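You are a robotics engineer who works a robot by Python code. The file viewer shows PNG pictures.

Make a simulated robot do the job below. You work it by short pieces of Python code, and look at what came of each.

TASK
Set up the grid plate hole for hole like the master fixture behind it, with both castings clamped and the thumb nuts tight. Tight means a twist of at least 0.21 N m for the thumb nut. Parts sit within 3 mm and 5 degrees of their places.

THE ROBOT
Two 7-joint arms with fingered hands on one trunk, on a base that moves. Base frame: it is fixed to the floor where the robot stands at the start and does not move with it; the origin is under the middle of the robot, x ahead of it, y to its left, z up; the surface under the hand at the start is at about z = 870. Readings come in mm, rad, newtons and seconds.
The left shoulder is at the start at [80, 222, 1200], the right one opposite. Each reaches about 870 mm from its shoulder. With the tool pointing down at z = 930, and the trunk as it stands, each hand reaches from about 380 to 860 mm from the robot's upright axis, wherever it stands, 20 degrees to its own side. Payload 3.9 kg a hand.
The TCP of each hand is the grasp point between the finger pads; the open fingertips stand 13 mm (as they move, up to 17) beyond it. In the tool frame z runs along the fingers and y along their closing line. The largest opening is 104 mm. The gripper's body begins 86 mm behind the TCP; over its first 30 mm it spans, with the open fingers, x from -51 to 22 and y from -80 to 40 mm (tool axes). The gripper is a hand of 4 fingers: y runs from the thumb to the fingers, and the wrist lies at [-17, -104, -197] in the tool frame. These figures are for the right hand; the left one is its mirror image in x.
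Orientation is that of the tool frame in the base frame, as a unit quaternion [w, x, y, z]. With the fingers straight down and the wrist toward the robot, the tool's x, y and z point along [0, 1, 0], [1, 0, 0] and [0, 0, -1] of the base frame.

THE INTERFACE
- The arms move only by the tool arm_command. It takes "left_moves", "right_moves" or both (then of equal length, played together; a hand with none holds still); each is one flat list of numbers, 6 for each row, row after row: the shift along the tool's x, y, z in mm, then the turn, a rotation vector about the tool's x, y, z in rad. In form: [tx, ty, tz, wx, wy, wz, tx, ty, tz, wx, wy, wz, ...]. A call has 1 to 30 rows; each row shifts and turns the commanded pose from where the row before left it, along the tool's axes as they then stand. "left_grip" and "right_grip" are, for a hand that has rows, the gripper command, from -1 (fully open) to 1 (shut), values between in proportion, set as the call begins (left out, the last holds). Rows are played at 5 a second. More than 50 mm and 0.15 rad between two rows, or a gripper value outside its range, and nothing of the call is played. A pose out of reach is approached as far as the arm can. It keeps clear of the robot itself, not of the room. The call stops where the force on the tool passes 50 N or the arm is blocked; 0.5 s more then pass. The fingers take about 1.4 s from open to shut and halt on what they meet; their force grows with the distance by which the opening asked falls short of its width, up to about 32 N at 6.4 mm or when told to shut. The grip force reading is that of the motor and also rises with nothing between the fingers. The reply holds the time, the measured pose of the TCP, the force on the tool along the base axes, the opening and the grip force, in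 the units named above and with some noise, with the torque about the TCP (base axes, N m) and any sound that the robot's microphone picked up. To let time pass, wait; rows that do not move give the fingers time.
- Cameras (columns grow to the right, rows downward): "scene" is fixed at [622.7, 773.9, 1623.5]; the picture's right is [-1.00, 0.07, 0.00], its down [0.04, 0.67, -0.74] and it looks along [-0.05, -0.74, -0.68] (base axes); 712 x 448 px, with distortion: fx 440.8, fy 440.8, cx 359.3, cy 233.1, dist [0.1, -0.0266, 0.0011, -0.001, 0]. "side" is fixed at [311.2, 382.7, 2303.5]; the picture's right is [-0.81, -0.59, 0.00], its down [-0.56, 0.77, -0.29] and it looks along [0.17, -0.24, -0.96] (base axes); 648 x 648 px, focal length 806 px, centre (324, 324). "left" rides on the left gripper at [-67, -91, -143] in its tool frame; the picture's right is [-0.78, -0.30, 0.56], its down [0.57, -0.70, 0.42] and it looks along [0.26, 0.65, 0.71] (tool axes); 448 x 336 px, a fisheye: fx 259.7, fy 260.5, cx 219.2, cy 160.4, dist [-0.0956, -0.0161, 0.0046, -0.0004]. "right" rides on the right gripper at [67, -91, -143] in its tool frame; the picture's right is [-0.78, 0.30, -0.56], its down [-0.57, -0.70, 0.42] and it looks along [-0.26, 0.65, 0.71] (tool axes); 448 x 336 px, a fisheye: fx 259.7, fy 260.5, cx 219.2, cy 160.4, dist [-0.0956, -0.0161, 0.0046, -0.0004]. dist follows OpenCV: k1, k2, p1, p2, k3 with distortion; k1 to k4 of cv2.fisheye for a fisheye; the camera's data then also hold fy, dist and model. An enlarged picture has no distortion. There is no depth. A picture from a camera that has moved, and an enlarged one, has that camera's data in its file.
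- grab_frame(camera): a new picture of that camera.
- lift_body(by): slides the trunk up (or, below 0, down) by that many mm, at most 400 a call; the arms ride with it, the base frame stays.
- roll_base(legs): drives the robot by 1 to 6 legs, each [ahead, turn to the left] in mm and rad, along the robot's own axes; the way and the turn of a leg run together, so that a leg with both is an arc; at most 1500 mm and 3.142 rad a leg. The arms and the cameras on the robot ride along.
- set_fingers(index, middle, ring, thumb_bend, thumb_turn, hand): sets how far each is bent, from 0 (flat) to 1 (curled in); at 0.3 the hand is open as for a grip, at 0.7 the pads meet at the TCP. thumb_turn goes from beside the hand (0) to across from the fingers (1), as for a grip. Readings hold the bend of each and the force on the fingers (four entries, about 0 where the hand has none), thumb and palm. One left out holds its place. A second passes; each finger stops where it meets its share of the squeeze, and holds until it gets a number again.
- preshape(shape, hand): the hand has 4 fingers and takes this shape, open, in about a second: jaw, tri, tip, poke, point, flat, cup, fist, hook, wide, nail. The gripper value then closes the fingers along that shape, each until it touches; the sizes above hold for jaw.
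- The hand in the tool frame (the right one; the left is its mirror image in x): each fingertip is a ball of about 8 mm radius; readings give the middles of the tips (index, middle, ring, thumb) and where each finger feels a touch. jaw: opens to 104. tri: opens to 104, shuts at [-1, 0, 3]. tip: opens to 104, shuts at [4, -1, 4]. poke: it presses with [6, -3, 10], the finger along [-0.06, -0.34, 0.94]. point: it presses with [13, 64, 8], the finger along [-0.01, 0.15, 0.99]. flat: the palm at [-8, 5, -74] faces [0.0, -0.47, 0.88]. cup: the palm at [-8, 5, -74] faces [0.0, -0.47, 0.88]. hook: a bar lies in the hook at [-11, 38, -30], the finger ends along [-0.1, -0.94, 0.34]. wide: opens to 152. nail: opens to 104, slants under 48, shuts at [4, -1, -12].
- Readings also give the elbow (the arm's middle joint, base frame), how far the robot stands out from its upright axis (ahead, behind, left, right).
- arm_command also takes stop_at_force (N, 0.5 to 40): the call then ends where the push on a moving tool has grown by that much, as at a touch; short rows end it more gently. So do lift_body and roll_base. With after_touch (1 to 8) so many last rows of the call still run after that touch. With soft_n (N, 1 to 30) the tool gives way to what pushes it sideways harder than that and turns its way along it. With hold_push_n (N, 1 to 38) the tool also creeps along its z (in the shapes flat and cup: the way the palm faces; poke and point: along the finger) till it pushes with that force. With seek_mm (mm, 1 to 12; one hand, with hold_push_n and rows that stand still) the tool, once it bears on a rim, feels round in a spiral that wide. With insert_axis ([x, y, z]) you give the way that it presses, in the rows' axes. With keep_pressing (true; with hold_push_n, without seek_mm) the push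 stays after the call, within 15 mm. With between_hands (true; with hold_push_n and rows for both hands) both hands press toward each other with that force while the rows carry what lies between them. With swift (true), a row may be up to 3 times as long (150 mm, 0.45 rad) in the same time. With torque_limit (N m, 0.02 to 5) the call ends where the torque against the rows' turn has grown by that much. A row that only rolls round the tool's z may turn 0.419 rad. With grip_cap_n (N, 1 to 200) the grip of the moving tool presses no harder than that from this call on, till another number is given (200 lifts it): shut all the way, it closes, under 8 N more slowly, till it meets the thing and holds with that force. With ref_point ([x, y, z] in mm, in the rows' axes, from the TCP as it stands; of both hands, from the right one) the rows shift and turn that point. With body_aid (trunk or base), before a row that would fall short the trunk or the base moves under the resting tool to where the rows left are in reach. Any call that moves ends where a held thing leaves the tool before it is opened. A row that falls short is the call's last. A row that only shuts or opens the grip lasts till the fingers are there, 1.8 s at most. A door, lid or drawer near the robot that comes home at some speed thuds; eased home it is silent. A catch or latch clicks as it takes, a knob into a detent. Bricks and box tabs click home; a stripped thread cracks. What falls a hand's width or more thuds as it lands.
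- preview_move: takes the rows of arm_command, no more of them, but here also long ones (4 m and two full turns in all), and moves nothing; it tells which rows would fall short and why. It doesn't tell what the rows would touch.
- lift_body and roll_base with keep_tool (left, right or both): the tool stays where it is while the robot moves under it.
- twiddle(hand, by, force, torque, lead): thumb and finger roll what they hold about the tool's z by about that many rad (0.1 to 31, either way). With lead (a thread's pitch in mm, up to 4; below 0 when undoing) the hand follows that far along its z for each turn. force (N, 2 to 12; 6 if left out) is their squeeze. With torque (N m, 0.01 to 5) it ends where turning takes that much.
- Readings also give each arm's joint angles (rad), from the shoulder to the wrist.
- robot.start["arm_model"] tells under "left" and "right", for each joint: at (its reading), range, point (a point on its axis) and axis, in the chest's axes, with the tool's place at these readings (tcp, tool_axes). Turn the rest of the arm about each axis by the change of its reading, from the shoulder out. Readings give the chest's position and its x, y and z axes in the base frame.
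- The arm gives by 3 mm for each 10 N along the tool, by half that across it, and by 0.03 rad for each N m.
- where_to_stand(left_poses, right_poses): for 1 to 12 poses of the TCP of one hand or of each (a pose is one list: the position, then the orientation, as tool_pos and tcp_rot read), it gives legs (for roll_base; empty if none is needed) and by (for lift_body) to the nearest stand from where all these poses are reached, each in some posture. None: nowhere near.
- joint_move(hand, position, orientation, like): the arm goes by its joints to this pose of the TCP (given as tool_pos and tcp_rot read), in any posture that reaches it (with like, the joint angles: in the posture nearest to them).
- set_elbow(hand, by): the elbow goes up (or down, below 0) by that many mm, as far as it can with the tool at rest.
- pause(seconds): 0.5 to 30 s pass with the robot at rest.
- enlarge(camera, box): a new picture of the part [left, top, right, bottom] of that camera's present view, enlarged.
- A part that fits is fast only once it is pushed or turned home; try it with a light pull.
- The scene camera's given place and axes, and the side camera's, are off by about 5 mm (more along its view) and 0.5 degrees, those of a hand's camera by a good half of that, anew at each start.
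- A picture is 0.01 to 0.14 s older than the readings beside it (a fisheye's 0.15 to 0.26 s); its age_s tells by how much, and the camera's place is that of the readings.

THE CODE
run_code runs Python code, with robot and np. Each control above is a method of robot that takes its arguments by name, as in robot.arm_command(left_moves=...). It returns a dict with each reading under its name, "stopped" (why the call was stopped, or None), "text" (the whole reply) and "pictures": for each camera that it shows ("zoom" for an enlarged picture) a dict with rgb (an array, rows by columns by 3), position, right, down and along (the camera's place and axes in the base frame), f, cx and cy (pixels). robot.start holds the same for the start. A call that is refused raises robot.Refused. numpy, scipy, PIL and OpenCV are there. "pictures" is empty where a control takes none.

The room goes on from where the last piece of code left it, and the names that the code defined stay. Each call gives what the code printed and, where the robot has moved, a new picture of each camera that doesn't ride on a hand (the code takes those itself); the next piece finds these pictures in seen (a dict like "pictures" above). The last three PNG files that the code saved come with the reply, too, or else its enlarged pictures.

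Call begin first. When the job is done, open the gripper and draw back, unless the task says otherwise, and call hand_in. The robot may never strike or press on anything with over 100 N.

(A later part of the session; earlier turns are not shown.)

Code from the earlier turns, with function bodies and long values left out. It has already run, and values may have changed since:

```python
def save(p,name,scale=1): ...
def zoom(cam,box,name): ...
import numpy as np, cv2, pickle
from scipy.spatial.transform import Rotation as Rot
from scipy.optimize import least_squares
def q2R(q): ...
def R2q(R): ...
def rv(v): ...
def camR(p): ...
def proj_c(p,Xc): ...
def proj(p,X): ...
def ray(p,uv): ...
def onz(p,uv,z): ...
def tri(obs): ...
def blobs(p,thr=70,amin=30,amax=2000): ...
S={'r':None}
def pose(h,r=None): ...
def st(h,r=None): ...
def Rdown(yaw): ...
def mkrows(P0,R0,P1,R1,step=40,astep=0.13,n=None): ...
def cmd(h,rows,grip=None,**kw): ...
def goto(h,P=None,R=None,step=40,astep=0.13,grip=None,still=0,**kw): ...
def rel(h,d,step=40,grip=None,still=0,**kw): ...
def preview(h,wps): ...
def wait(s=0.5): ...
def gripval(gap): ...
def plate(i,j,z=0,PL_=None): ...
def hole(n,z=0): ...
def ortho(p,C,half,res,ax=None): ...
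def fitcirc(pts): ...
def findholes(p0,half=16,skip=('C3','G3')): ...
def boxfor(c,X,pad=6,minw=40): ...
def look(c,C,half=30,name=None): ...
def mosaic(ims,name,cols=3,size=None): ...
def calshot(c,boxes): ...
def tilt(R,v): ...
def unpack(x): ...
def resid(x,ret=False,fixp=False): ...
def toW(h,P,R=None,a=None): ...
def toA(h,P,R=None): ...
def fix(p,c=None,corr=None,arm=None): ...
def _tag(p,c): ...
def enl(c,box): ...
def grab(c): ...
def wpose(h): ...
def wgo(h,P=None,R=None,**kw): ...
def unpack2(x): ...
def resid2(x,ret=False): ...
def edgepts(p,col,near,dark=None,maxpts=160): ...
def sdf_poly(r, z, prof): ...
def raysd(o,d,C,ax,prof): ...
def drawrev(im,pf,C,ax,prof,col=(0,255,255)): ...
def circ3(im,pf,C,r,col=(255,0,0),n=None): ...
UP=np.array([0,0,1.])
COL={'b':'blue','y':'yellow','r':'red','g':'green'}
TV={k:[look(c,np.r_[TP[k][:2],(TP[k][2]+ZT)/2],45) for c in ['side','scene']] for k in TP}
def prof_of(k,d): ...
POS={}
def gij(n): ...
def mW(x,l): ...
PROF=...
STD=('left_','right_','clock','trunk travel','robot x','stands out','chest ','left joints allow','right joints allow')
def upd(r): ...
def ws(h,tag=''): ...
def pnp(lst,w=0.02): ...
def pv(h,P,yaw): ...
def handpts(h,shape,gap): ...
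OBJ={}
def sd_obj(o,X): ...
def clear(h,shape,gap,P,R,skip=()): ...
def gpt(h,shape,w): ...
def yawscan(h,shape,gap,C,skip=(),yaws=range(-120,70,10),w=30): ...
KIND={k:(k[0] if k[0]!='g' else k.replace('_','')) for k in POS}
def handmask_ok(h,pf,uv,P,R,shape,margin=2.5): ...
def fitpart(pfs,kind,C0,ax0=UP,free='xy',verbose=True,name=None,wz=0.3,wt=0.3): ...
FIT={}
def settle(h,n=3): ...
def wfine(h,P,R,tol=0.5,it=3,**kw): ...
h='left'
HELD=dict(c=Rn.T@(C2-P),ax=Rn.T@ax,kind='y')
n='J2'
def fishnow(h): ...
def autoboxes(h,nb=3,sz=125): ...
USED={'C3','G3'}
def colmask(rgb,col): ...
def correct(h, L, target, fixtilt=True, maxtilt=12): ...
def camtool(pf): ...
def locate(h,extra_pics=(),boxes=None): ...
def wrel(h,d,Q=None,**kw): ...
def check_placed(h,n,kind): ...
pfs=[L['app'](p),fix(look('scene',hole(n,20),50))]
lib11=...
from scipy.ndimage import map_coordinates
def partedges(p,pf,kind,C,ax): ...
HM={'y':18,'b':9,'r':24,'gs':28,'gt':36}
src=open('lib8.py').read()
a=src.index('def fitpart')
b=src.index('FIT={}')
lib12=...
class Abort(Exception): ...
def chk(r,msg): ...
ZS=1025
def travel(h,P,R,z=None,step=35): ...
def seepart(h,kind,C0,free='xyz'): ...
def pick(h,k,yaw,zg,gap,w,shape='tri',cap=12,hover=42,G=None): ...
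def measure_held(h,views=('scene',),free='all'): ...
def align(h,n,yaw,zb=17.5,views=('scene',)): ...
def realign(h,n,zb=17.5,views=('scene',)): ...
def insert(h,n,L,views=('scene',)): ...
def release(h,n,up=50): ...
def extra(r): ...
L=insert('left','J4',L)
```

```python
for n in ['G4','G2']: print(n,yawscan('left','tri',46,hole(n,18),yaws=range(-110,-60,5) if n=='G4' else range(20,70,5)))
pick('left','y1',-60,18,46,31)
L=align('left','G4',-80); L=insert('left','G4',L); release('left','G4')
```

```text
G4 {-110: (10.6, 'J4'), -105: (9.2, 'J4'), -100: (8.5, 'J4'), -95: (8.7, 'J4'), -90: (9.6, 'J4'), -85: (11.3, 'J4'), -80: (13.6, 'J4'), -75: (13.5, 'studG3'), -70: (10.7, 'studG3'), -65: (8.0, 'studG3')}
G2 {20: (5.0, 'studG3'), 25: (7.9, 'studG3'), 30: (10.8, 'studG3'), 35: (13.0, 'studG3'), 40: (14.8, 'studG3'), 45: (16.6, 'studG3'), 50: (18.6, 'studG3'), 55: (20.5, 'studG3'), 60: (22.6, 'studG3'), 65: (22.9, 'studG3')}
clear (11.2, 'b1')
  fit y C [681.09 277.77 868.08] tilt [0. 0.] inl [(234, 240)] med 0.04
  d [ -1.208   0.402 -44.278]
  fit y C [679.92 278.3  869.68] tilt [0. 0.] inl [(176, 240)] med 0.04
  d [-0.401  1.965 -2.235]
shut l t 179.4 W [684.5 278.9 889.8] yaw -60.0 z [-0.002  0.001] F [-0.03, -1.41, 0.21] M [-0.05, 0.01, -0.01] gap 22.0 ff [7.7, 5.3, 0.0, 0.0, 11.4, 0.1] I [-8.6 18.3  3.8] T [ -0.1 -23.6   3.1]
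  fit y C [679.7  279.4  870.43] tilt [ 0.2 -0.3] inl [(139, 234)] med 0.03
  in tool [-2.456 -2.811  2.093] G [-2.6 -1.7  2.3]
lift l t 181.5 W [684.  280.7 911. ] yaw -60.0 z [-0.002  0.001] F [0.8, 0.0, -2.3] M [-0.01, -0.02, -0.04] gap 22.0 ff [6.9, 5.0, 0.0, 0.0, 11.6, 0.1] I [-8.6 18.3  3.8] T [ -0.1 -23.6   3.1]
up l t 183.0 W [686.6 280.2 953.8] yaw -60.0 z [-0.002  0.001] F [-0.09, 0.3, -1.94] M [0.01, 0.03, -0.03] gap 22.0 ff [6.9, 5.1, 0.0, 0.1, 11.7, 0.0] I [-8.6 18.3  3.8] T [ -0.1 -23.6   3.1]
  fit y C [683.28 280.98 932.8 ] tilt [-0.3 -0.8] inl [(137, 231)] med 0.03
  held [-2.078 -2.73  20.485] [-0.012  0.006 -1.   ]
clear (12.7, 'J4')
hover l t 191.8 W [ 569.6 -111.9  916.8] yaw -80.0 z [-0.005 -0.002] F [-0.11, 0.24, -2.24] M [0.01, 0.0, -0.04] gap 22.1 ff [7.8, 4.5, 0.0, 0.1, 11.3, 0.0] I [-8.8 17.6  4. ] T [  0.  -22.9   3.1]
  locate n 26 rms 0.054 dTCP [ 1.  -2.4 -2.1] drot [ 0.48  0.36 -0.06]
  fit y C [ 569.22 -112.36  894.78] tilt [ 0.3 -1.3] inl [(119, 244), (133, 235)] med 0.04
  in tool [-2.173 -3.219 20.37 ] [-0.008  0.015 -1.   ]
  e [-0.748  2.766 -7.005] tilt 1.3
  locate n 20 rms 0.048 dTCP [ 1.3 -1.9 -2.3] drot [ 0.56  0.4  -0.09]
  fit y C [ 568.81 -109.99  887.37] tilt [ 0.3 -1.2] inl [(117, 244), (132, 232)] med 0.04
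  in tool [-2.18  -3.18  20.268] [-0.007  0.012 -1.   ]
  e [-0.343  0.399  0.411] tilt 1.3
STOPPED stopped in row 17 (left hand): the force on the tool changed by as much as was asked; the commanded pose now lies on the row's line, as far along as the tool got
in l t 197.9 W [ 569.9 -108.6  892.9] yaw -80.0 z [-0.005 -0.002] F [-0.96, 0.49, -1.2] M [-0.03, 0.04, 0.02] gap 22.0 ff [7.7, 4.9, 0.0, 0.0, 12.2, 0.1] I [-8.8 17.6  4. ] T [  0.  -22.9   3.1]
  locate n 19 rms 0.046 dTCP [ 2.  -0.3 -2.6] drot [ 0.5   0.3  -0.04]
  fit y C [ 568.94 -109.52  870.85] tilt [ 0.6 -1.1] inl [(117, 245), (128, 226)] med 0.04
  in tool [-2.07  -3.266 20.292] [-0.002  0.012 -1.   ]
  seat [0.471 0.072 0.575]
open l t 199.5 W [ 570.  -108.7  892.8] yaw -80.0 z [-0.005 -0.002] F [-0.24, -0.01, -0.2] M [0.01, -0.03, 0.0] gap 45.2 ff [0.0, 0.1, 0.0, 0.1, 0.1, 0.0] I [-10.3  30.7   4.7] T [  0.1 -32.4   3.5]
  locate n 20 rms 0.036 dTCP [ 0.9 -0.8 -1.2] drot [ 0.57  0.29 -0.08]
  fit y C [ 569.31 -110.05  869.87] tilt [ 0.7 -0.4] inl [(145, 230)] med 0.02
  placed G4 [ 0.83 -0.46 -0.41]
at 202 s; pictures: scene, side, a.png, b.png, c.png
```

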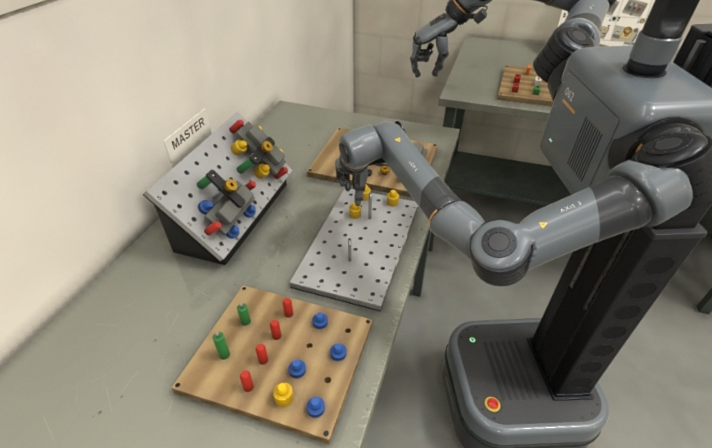

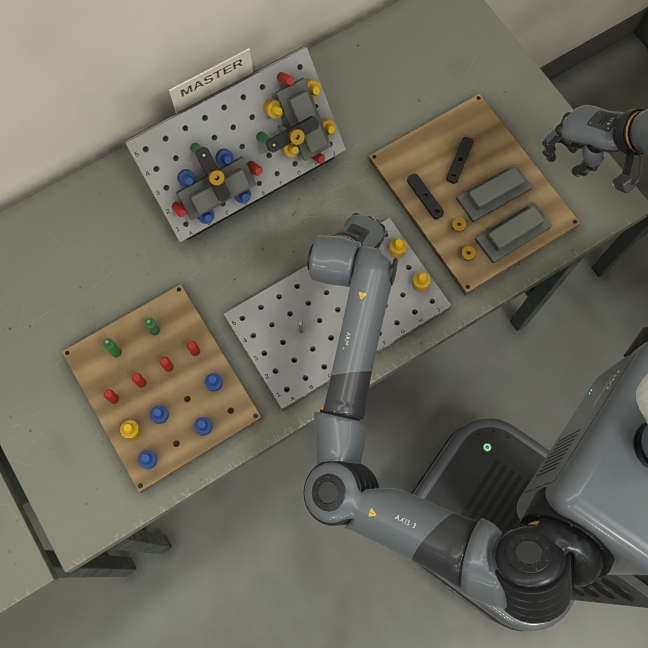

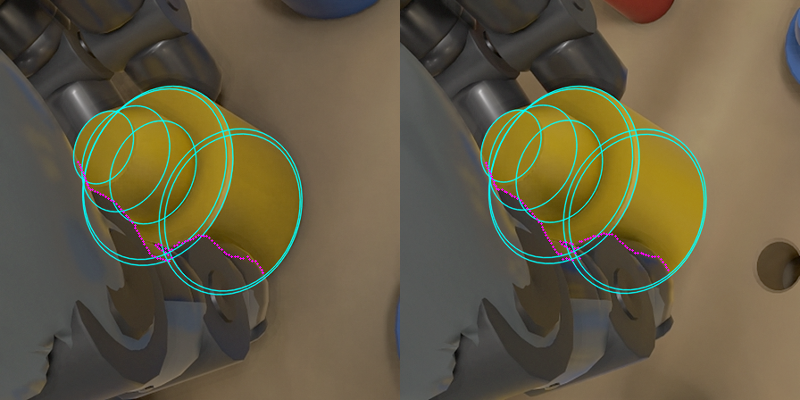

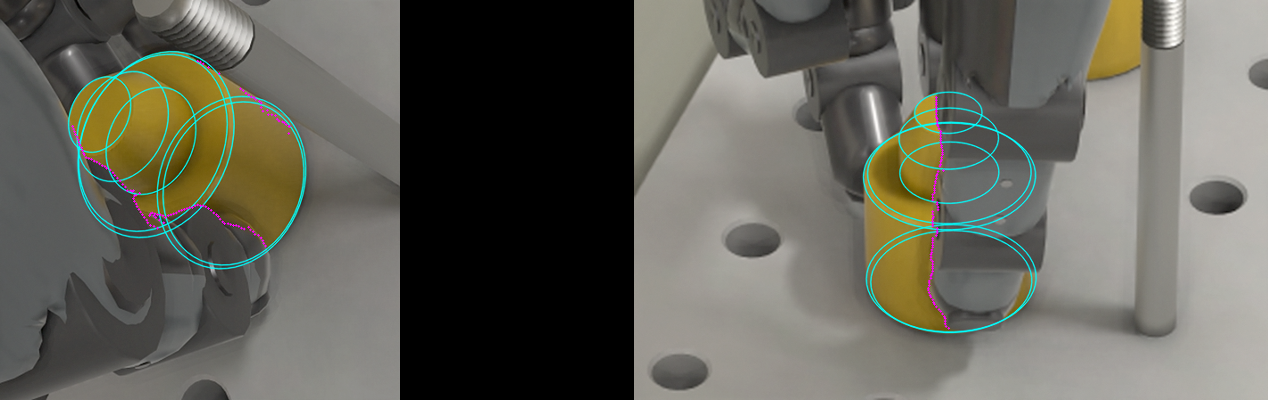

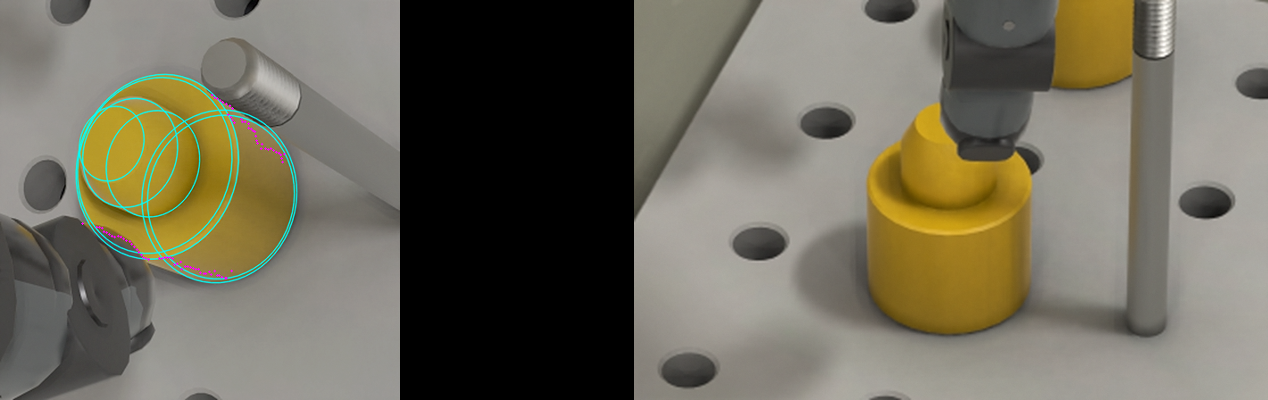

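```python
pick('left','y2',20,18,46,31)
print(pv('left',hole('G2',20),38))
L=align('left','G2',38); print(S['r']['left_elbow']); L=insert('left','G2',L); release('left','G2')
```

```text
clear (16.6, 'r4')
  fit y C [724.59 379.08 868.15] tilt [0. 0.] inl [(206, 225)] med 0.05
  d [ -2.915  -3.264 -43.805]
  fit y C [723.71 379.56 868.6 ] tilt [0. 0.] inl [(169, 235)] med 0.07
  d [ 0.651  1.465 -2.842]
shut l t 216.5 W [725.3 383.2 889.3] yaw 19.9 z [0.002 0.003] F [-0.14, -0.11, 0.03] M [0.0, 0.0, 0.01] gap 22.1 ff [6.7, 5.2, 0.0, 0.0, 11.9, 0.0] I [-8.8 20.1  3.8] T [  0.5 -21.4   3.6]
  fit y C [723.34 379.73 868.58] tilt [1.  0.5] inl [(154, 243)] med 0.05
  in tool [-3.33  -2.281  3.012] G [-2.6 -1.7  2.3]
lift l t 218.7 W [725.  383.4 909.2] yaw 19.9 z [0.002 0.003] F [-0.4, -0.3, -1.9] M [0.0, -0.01, 0.02] gap 22.1 ff [6.8, 5.3, 0.1, 0.0, 11.6, 0.0] I [-8.8 20.1  3.8] T [  0.5 -21.4   3.6]
up l t 220.2 W [724.8 383.  952.5] yaw 19.9 z [0.004 0.002] F [0.04, -0.26, -2.1] M [0.01, 0.03, -0.02] gap 22.1 ff [6.7, 5.2, 0.0, 0.0, 11.5, 0.0] I [-8.8 20.1  3.8] T [  0.5 -21.4   3.6]
  fit y C [723.6  379.07 932.2 ] tilt [0.8 0.1] inl [(154, 242)] med 0.03
  held [-3.255 -2.481 21.197] [-0.004  0.017 -1.   ]
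every row is in reach
clear (15.3, 'studG3')
hover l t 229.8 W [493.6 -73.3 916.2] yaw 38.2 z [0.004 0.005] F [-0.11, -0.03, -1.98] M [-0.02, 0.0, -0.03] gap 20.8 ff [6.9, 4.8, 0.1, 0.1, 11.1, 0.1] I [-8.8 20.1  3.8] T [  0.8 -22.7   2.4]
  locate n 15 rms 0.087 dTCP [-1.9  1.4 -0.6] drot [-0.28 -0.63 -0.11]
  fit y C [494.03 -76.84 892.46] tilt [ 1.4 -0.2] inl [(141, 238), (85, 236)] med 0.07
  in tool [-3.679 -2.755 21.246] [-0.03   0.03  -0.999]
  e [ 0.27  -2.777 -4.684] tilt 1.4
  locate n 14 rms 0.090 dTCP [-1.4  2.1 -1.3] drot [-0.32 -0.71 -0.13]
  fit y C [495.65 -79.75 888.06] tilt [ 1.1 -0.1] inl [(131, 223), (93, 237)] med 0.06
  in tool [-3.739 -2.638 21.308] [-0.026  0.026 -0.999]
  e [-1.349  0.124 -0.285] tilt 1.1
  locate n 13 rms 0.099 dTCP [-1.8  1.4 -1.5] drot [-0.41 -0.68 -0.12]
  fit y C [493.6  -79.85 887.32] tilt [ 1.4 -0.2] inl [(144, 243), (90, 235)] med 0.07
  in tool [-3.641 -2.658 21.26 ] [-0.03   0.028 -0.999]
  e [0.699 0.23  0.458] tilt 1.4
  locate n 14 rms 0.098 dTCP [-1.6  1.9 -1.7] drot [-0.37 -0.71 -0.16]
  fit y C [495.23 -79.37 887.81] tilt [2.  0.4] inl [(131, 235), (89, 234)] med 0.07
  in tool [-4.063 -2.819 20.844] [-0.028  0.043 -0.999]
  e [-0.93  -0.254 -0.031] tilt 2.0
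  locate n 13 rms 0.090 dTCP [-1.2  2.3 -1.9] drot [-0.36 -0.72 -0.16]
  fit y C [494.09 -79.65 887.93] tilt [2.3 0.7] inl [(132, 234), (85, 234)] med 0.07
  in tool [-4.052 -3.013 20.894] [-0.029  0.05  -0.998]
  e [ 0.209  0.032 -0.149] tilt 2.4
[379.7, 203.8, 1200.1]
STOPPED stopped in row 18 (left hand): the force on the tool changed by as much as was asked; the commanded pose now lies on the row's line, as far along as the tool got
in l t 239.8 W [495.7 -75.4 894.5] yaw 38.2 z [0.041 0.009] F [-1.86, -1.52, -1.17] M [-0.04, 0.07, 0.0] gap 20.6 ff [6.8, 3.7, 0.0, 0.0, 12.5, 0.0] I [-8.4 19.1  4.2] T [ -0.8 -22.    3.3]
  locate n 11 rms 0.093 dTCP [-1.2  3.  -2.6] drot [-0.5  -0.66 -0.11]
  fit y C [494.59 -79.73 871.05] tilt [-0.5  0.8] inl [(122, 224), (85, 230)] med 0.06
  in tool [-4.264 -3.543 21.443] [-0.014  0.043 -0.999]
  seat [ 0.292 -0.112  0.773]
open l t 241.4 W [495.7 -74.7 894.4] yaw 38.3 z [0.043 0.013] F [-0.73, -0.75, -0.19] M [0.0, -0.01, 0.0] gap 45.0 ff [0.0, 0.0, 0.1, 0.0, 0.0, 0.0] I [-10.   30.5   5.1] T [  0.  -32.6   3.3]
  locate n 19 rms 0.078 dTCP [-1.8  2.5 -2. ] drot [-0.52 -0.72 -0.23]
  fit y C [494.68 -79.28 869.26] tilt [0.3 1.5] inl [(158, 221)] med 0.04
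  placed G2 [ 0.38  0.34 -1.02]
at 244 s; pictures: scene, side, a.png, b.png, c.png
```

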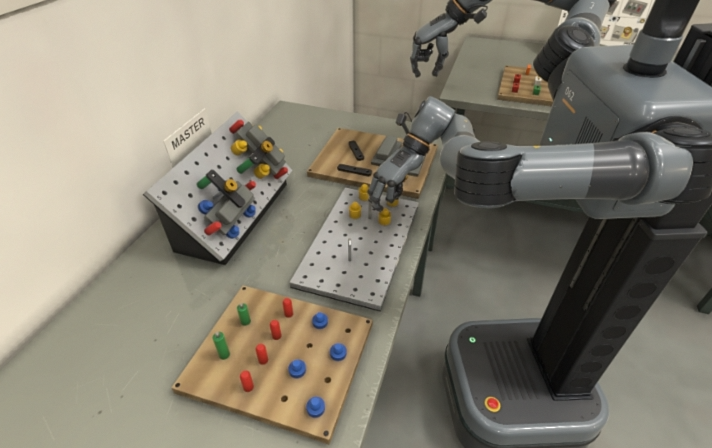

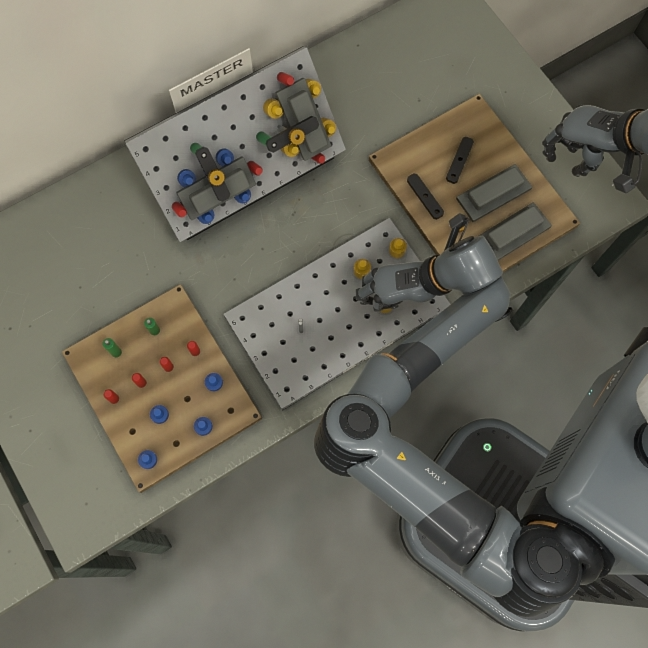

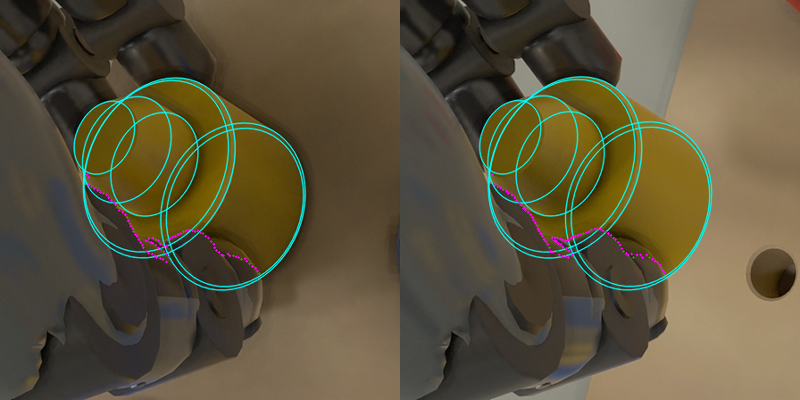

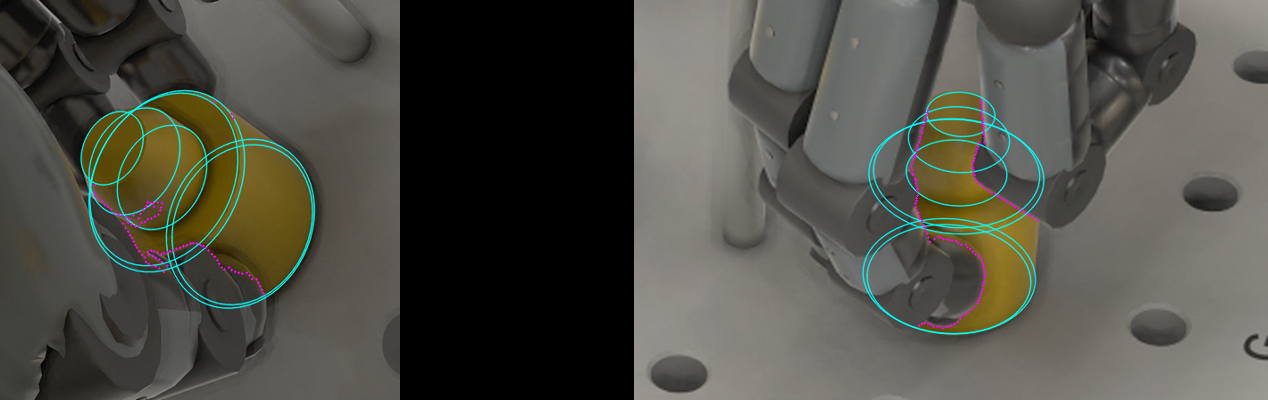

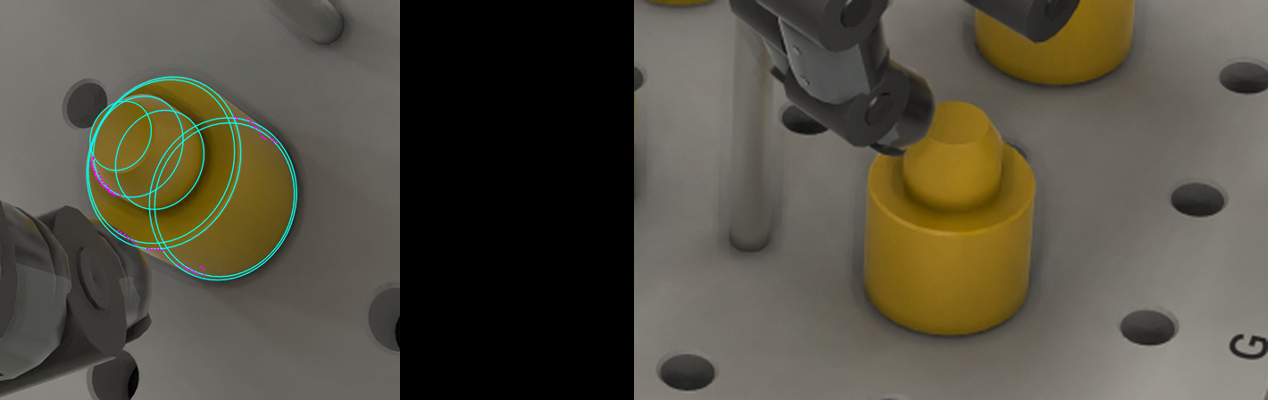

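```python
for k in ['b3','b4','b1','b2']: print(k,yawscan('left','tri',32,POS[k]+[0,0,21],[k],yaws=range(-80,31,10),w=18))
pick('left','b3',-40,21,32,18,cap=10,hover=30,G=np.array([-2.4,-2.6,2.3]))
```

```text
b3 {-80: (22.3, 'b1'), -70: (23.2, 'b1'), -60: (23.3, 'b1'), -50: (22.2, 'b1'), -40: (23.2, 'b1'), -30: (26.0, 'b1'), -20: (29.0, 'b2'), -10: (25.1, 'b2'), 0: (22.8, 'b2'), 10: (22.5, 'b2'), 20: (24.1, 'b2'), 30: (22.6, 'b2')}
b4 {-80: (22.4, 'b2'), -70: (23.2, 'b2'), -60: (23.3, 'b2'), -50: (22.2, 'b2'), -40: (23.2, 'b2'), -30: (26.0, 'b2'), -20: (30.5, 'b2'), -10: (36.1, 'b2'), 0: (41.7, 'b2'), 10: (46.6, 'b2'), 20: (51.3, 'b2'), 30: (56.0, 'b2')}
b1 {-80: (14.2, 'r1'), -70: (13.5, 'r1'), -60: (15.3, 'r1'), -50: (8.5, 'r1'), -40: (4.2, 'r1'), -30: (3.8, 'r1'), -20: (6.3, 'r1'), -10: (3.2, 'r1'), 0: (4.6, 'r1'), 10: (9.7, 'r1'), 20: (16.8, 'r1'), 30: (20.7, 'r2')}
b2 {-80: (14.2, 'r3'), -70: (13.5, 'r3'), -60: (15.1, 'r3'), -50: (8.4, 'r3'), -40: (4.2, 'r3'), -30: (3.8, 'r3'), -20: (6.2, 'r3'), -10: (3.2, 'r3'), 0: (4.7, 'r3'), 10: (9.8, 'r3'), 20: (17.0, 'r3'), 30: (20.5, 'r4')}
clear (22.8, 'b1')
  fit b C [625.22 300.4  870.22] tilt [0. 0.] inl [(157, 224)] med 0.04
  d [ -0.43    4.36  -28.872]
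  fit b C [626.23 298.92 869.3 ] tilt [0. 0.] inl [(145, 230)] med 0.06
  d [ 0.962 -1.547  0.674]
shut l t 258.8 W [627.6 299.3 894.4] yaw -40.6 z [ 0.    -0.001] F [0.39, 0.01, 0.37] M [0.02, 0.01, -0.02] gap 9.3 ff [4.3, 2.8, 0.0, 0.0, 5.7, 0.1] I [-8.1  9.8  4.5] T [  0.5 -17.4   3.6]
  fit b C [624.61 301.42 869.47] tilt [ 6.1 -4.1] inl [(98, 224)] med 0.07
  in tool [-1.14  -2.66   3.731] G [-2.4 -2.6  2.3]
  >> stopped in row 6 (left hand): the held thing left the tool; the commanded pose is now the measured one
STOPPED stopped in row 6 (left hand): the held thing left the tool; the commanded pose is now the measured one
Traceback (most recent call last):
  File "code39", line 3, in <module>
    pick('left','b3',-40,21,32,18,cap=10,hover=30,G=np.array([-2.4,-2.6,2.3]))
    ~~~~^^^^^^^^^^^^^^^^^^^^^^^^^^^^^^^^^^^^^^^^^^^^^^^^^^^^^^^^^^^^^^^^^^^^^^
Abort: lift: stopped in row 6 (left hand): the held thing left the tool; the commanded pose is now the measured one
at 260 s; pictures: scene, side, 592_zoom.png, 597_zoom.png, 603_zoom.png
```

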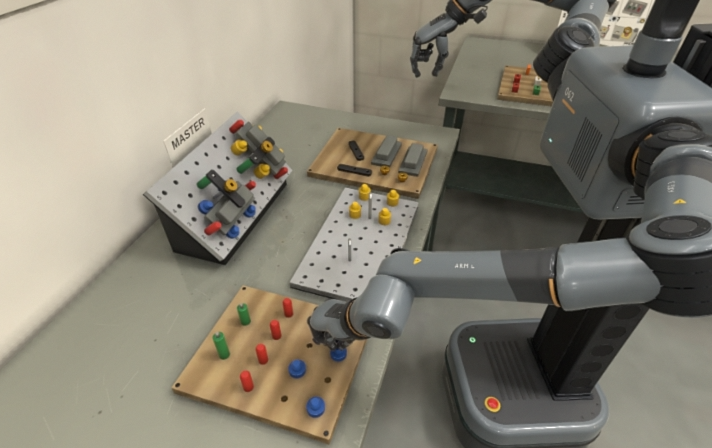

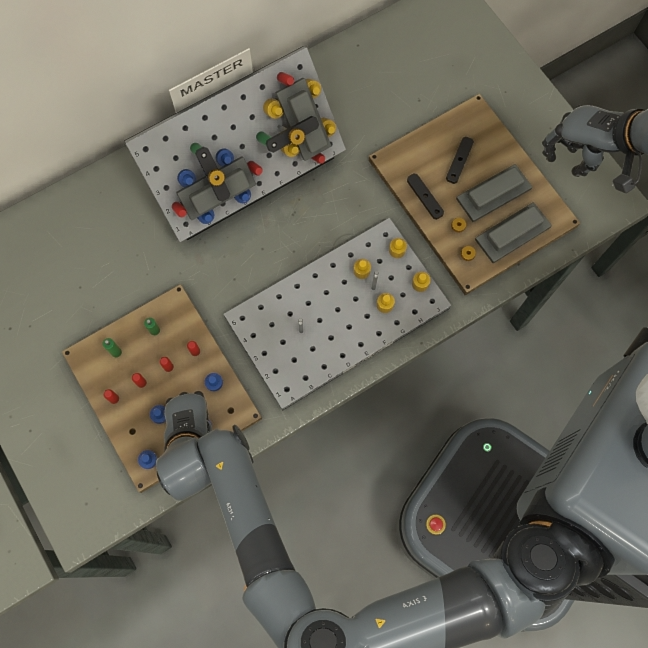

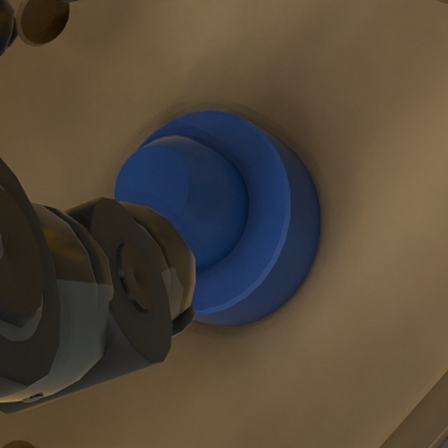

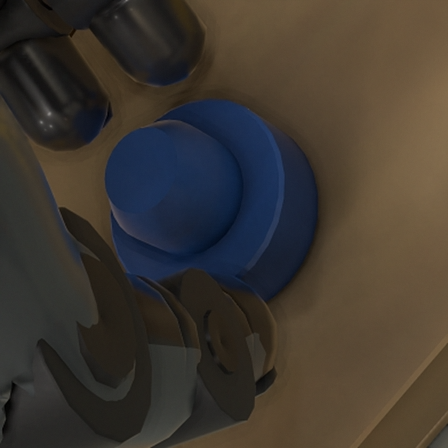

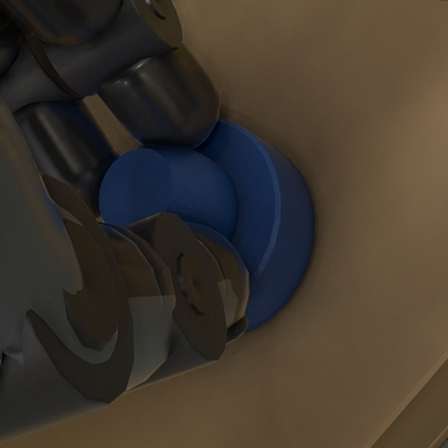

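```python
ws(h); print(S['r']['text'][:900])
p0=look('scene',POS['b3']+UP*15,45); p1=look(h,POS['b3']+UP*10,36)
cmd(h,[[0]*6]*2,grip=gripval(46)); wrel(h,[0,0,25],step=6,still=2); ws(h)
C,ax,P,Rn=seepart(h,'b',POS['b3'],'all'); I0=FIT['ims']
q=fix(look('scene',POS['b3']+UP*15,45)); fitpart([q],'b',POS['b3'],free='xyz')
mosaic([p0,p1]+I0+FIT['ims'],'a',2,420)
```

```text
l t 260.4 W [628.7 300.6 906.1] yaw -40.6 z [ 0.    -0.001] F [-0.3, 0.1, 0.1] M [0.01, -0.01, 0.0] gap 2.4 ff [0.0, 0.0, 0.0, 0.0, 0.0, 0.0] I [-6.7  4.2  3.4] T [-0.2 -7.1  1. ]
clock: 260.4
left_tool_pos: [627.5, 299.2, 908.0]
left_tcp_rot: [-0.001, 0.909, 0.418, 0.004]
left_wrist_force: [-0.3, 0.1, 0.1]
left_moment: [0.01, -0.01, 0.0]
left_finger_gap: 2.4
left_grip_force: 6.5
left_shape: tri
left_bend: [0.71, 0.72, 1.0, 0.67, 1.0]
left_finger forces: [0.0, 0.0, 0.0, 0.0, 0.0, 0.0]
left_fingertips: [[-6.7, 4.2, 3.4], [11.2, 2.7, 3.5], [30.0, -4.9, -64.1], [-0.2, -7.1, 1.0]]
left_joint angles: [1.436, 1.381, -1.749, 1.691, 1.948, -0.487, -0.332]
left_elbow: [250.9, 456.1, 1261.4]
right_tool_pos: [364.2, -369.7, 1136.0]
right_tcp_rot: [0.0, 0.75, 0.661, -0.001]
right_wrist_force: [-0.2, 0.4, 0.2]
right_moment: [0.05, 0.0, -0.01]
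right_finger_gap: 27.9
right_grip_force: 0.1
right_shape: tip
right_bend: [0.59, 0.93, 0.95, 0.6, 1.0]
right_finger forces: [0.0, 0.0, 0.0, 0.1, 0.1, 0.0]
right_fingertips: [[9.4, 22.2, 3.7], [-11.6, -3.6, -45.5], [-30.2, -6.8, -54.8], [0
 l t 263.3 W [626.3 302.2 930.1] yaw -40.6 z [ 0.    -0.001] F [-0.12, -0.13, 0.2] M [0.0, -0.01, 0.01] gap 46.4 ff [0.0, 0.0, 0.0, 0.0, 0.1, 0.0] I [-10.1  30.9   4.1] T [ -0.1 -31.8   2.7]
  fit b C [624.5  301.   870.76] tilt [0.5 0.4] inl [(187, 228)] med 0.04
  fit b C [626.11 301.26 870.55] tilt [0. 0.] inl [(212, 234)] med 0.03
at 263 s; pictures: scene, side, a.png
```

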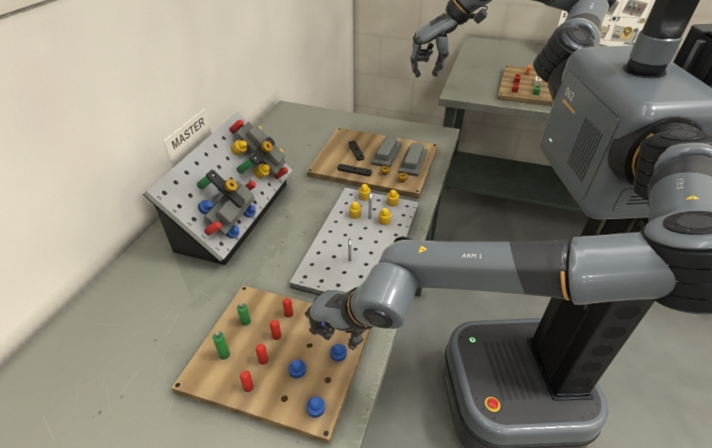

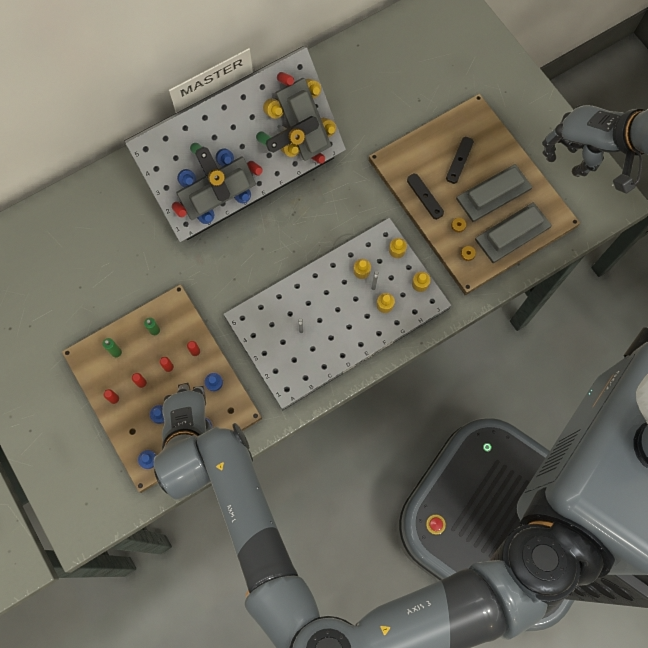

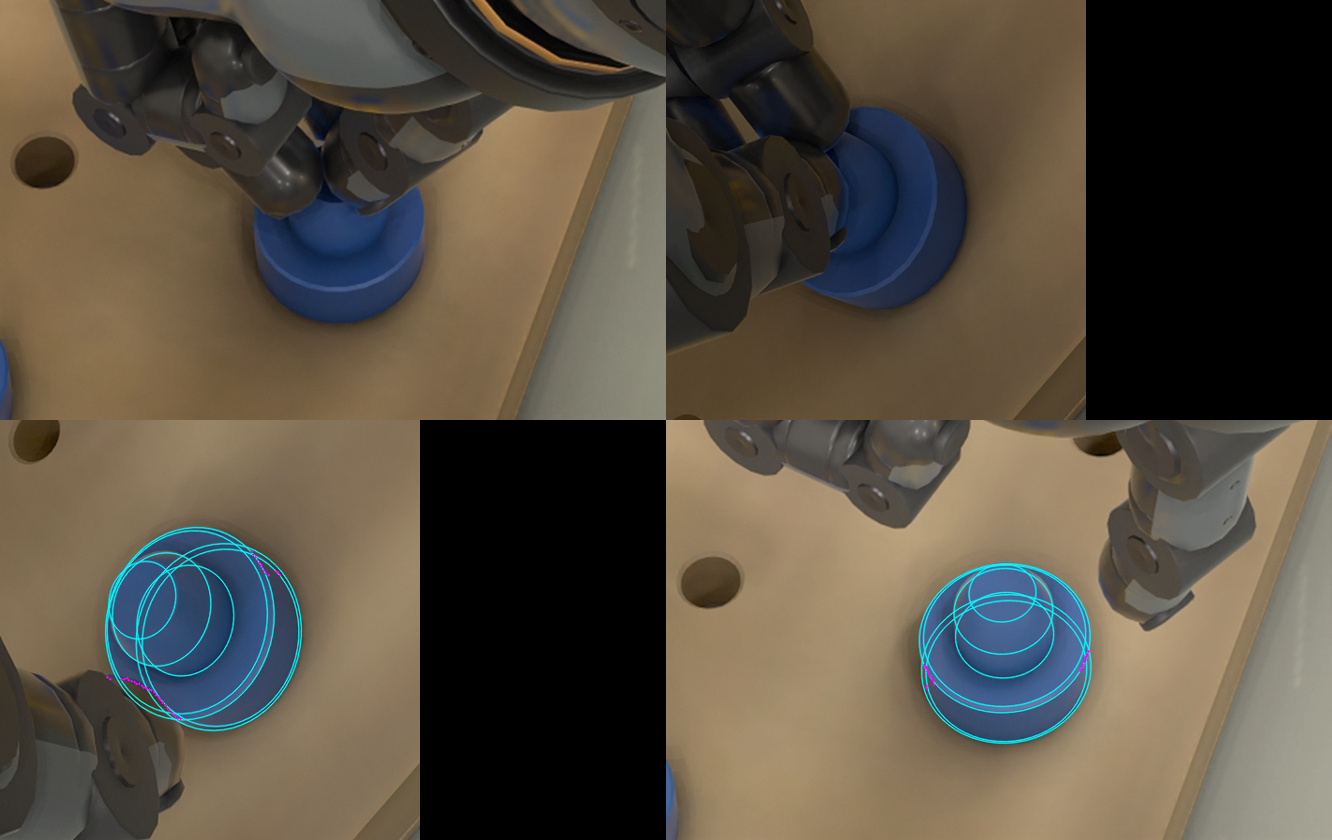

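```python
lib13=r'''
def picklow(h,k,yaw,gap=46,cap=12,trav=True):
    kind=KIND[k]; shape='tri'; zg=10.5; R=Rdown(yaw); G=np.array([-2.5,-2.4,2.3]); Pg=POS[k]+UP*zg-R@G
    print('clear',clear(h,shape,gap,Pg,R,[k]))
    if trav: travel(h,Pg,R)
    cmd(h,[[0]*6],grip=gripval(gap))
    chk(wgo(h,Pg+UP*36,R,step=20,still=3),'hover')
    C,ax,P,Rn=seepart(h,kind,POS[k]); d=C+UP*zg-(P+Rn@G); print('  d',d)
    if np.linalg.norm(d[:2])>7: raise Abort('far off')
    wrel(h,[d[0],d[1],0],step=5,still=1); chk(wrel(h,[0,0,d[2]+6],step=5,stop_at_force=4),'descend'); settle(h,2)
    C,ax,P,Rn=seepart(h,kind,C); d=C+UP*zg-(P+Rn@G); print('  d',d)
    if np.linalg.norm(d[:2])>5: raise Abort('far off 2')
    wrel(h,[d[0],d[1],0],step=2,still=1); r=wrel(h,[0,0,d[2]-4],step=0.8,stop_at_force=2.5); settle(h,3); ws(h,'touch')
    if not r['stopped']: raise Abort('no touch')
    C,ax,P,Rn=seepart(h,kind,C); d=C+UP*zg-(P+Rn@G); print('  d',d)
    if abs(d[2])>2.5: raise Abort('touch at odd height')
    cmd(h,[[0]*6]*3,grip=1,grip_cap_n=cap); settle(h,3); ws(h,'shut')
    C,ax,P,Rn=seepart(h,kind,C,'all'); print('  in tool',Rn.T@(C+ax*zg-P),'G',G); I0=FIT['ims']
    chk(wrel(h,[0,0,5],step=1.5,stop_at_force=10),'lift0'); settle(h,2); ws(h,'lift0')
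    C,ax,P,Rn=seepart(h,kind,C+UP*4,'all'); print('  in tool',Rn.T@(C+ax*zg-P)); I0=I0+FIT['ims']; mosaic(I0,'a',3,400)
    if np.hypot(*ax[:2])>0.12 or (Rn.T@(C+ax*zg-P))[2]>5.5: raise Abort('slipping')
    chk(wrel(h,[0,0,15],step=2.5,stop_at_force=8),'lift'); ws(h,'lift'); chk(wrel(h,[0,0,45],step=10,still=3),'up'); ws(h,'up')
    p=look(h,wpose(h)[0]+Rn@G-UP*(zg-HM[kind]),36); pf=fix(p); P,Rn2=camtool(pf)
    C,ax=fitpart([pf],kind,P+Rn2@G-UP*zg,free='all'); HELD.update(c=Rn2.T@(C-P),ax=Rn2.T@ax,kind=kind,gap=gap,shape=shape); print('  held',HELD['c'],HELD['ax'])
    OBJ.pop(k,None); mosaic(I0+FIT['ims'],'a',3,400)
'''
open('lib13.py','w').write(lib13); exec(lib13)
for n in ['B1','D1','B3','D3']: print(n,yawscan('left','tri',46,hole(n,10.5),yaws=range(-90,31,10)))
picklow('left','b3',-40,trav=False)
```

```text
B1 {-90: (26.8, 'studC3'), -80: (27.1, 'studC3'), -70: (20.6, 'studC3'), -60: (17.8, 'studC3'), -50: (19.7, 'studC3'), -40: (17.8, 'studC3'), -30: (18.3, 'studC3'), -20: (23.3, 'studC3'), -10: (31.2, 'studC3'), 0: (40.6, 'studC3'), 10: (49.4, 'studC3'), 20: (58.2, 'studC3'), 30: (63.2, 'studC3')}
D1 {-90: (45.3, 'studC3'), -80: (43.9, 'studC3'), -70: (39.0, 'studC3'), -60: (32.9, 'studC3'), -50: (28.5, 'studC3'), -40: (26.7, 'studC3'), -30: (28.1, 'studC3'), -20: (22.3, 'studC3'), -10: (18.2, 'studC3'), 0: (18.6, 'studC3'), 10: (18.6, 'studC3'), 20: (17.6, 'studC3'), 30: (21.4, 'studC3')}
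B3 {-90: (-7.9, 'studC3'), -80: (-1.3, 'studC3'), -70: (5.0, 'studC3'), -60: (10.8, 'studC3'), -50: (16.6, 'studC3'), -40: (22.3, 'studC3'), -30: (26.3, 'studC3'), -20: (27.9, 'studC3'), -10: (28.2, 'studC3'), 0: (23.4, 'studC3'), 10: (18.1, 'studC3'), 20: (12.6, 'studC3'), 30: (6.7, 'studC3')}
D3 {-90: (-1.4, 'studC3'), -80: (4.7, 'studC3'), -70: (10.8, 'studC3'), -60: (6.7, 'studC3'), -50: (1.8, 'studC3'), -40: (-2.0, 'studC3'), -30: (-3.9, 'studC3'), -20: (-4.4, 'studC3'), -10: (-5.6, 'studC3'), 0: (-8.3, 'studC3'), 10: (-12.1, 'studC3'), 20: (-11.2, 'studC3'), 30: (-5.7, 'studC3')}
clear (14.4, 'b1')
  fit b C [625.53 301.11 868.76] tilt [0. 0.] inl [(173, 221)] med 0.03
  d [ -1.676   2.696 -39.447]
  fit b C [624.97 300.03 869.9 ] tilt [0. 0.] inl [(140, 225)] med 0.06
  d [-1.965  1.001 -4.288]
STOPPED stopped in row 11 (left hand): the force on the tool changed by as much as was asked; the commanded pose now lies on the row's line, as far along as the tool got
touch l t 272.0 W [628.3 304.4 880.7] yaw -40.1 z [-0.001  0.001] F [-0.18, -0.39, 1.61] M [0.03, 0.06, 0.0] gap 44.6 ff [0.0, 0.0, 0.0, 0.1, 2.0, 0.1] I [-10.1  30.9   4.1] T [ -0.2 -31.2   4. ]
  fit b C [623.11 300.82 869.84] tilt [0. 0.] inl [(140, 230)] med 0.04
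  d [-0.703 -0.384  1.524]
shut l t 274.8 W [628.5 303.9 880.5] yaw -40.1 z [-0.001  0.001] F [-0.41, 0.19, 1.48] M [0.05, 0.04, -0.03] gap 25.6 ff [5.1, 5.2, 0.1, 0.1, 12.0, 0.1] I [-9.6 20.6  4.2] T [ -0.1 -21.    2. ]
  fit b C [623.82 295.04 868.96] tilt [ 8.5 12.4] inl [(105, 223)] med 0.22
  in tool [-4.782 -0.419  1.591] G [-2.5 -2.4  2.3]
lift0 l t 276.4 W [627.3 303.2 885.1] yaw -40.1 z [-0.001  0.001] F [-0.11, 0.2, -1.33] M [-0.05, 0.01, -0.02] gap 25.6 ff [5.2, 5.3, 0.0, 0.1, 10.3, 0.1] I [-9.6 20.6  4.2] T [ -0.1 -21.    2. ]
  fit b C [623.89 295.75 874.65] tilt [ 7.4 13.1] inl [(112, 226)] med 0.23
  in tool [-4.729 -0.391  1.542]
Traceback (most recent call last):
  File "code41", line 30, in <module>
    picklow('left','b3',-40,trav=False)
    ~~~~~~~^^^^^^^^^^^^^^^^^^^^^^^^^^^^
Abort: slipping
at 276 s; pictures: scene, side, a.png
```

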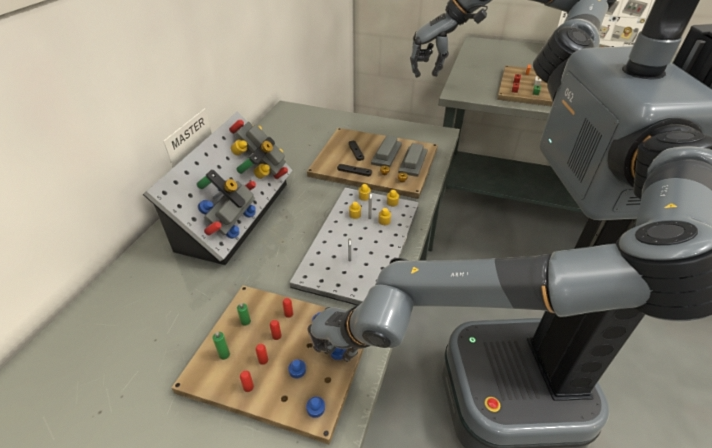

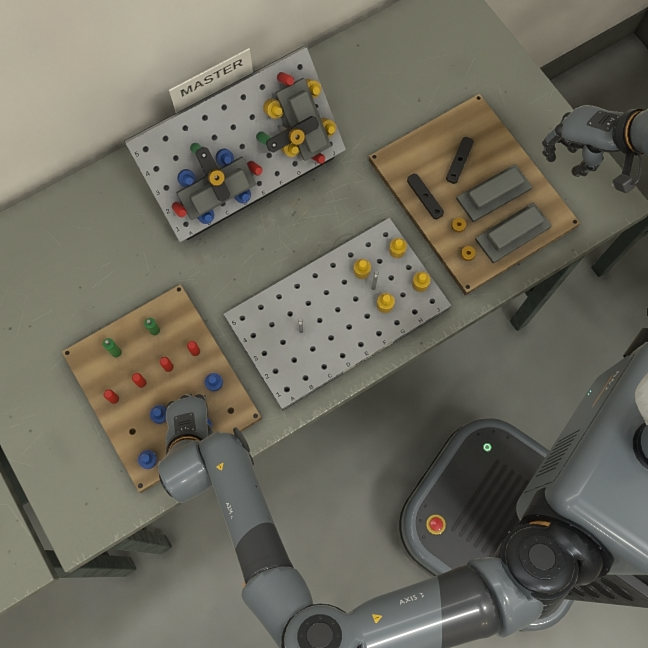

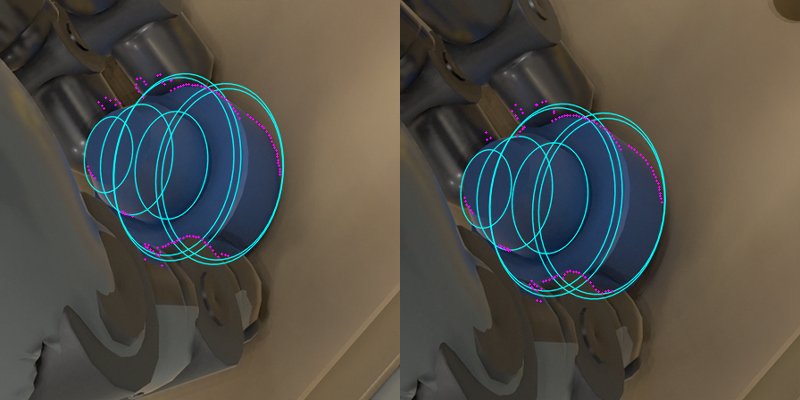

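```python
p=look(h,wpose(h)[0]+[0,0,-3],36); pf=fix(p); f=cv2.GaussianBlur(p['rgb'].astype(np.float32),(0,0),1); r_,g_,b_=f[...,0],f[...,1],f[...,2]
v1=(b_-r_)/(r_+g_+b_+12); v2=b_-r_
cm=lambda v,a,b: cv2.applyColorMap((np.clip((v-a)/(b-a),0,1)*255).astype(np.uint8),cv2.COLORMAP_JET)[...,::-1]
mosaic([(255*(p['rgb']/255.)**0.6).astype(np.uint8),cm(v1,0,0.4),cm(v2,0,60)],'a',3,500)
```

```text
at 276 s; pictures: a.png
```

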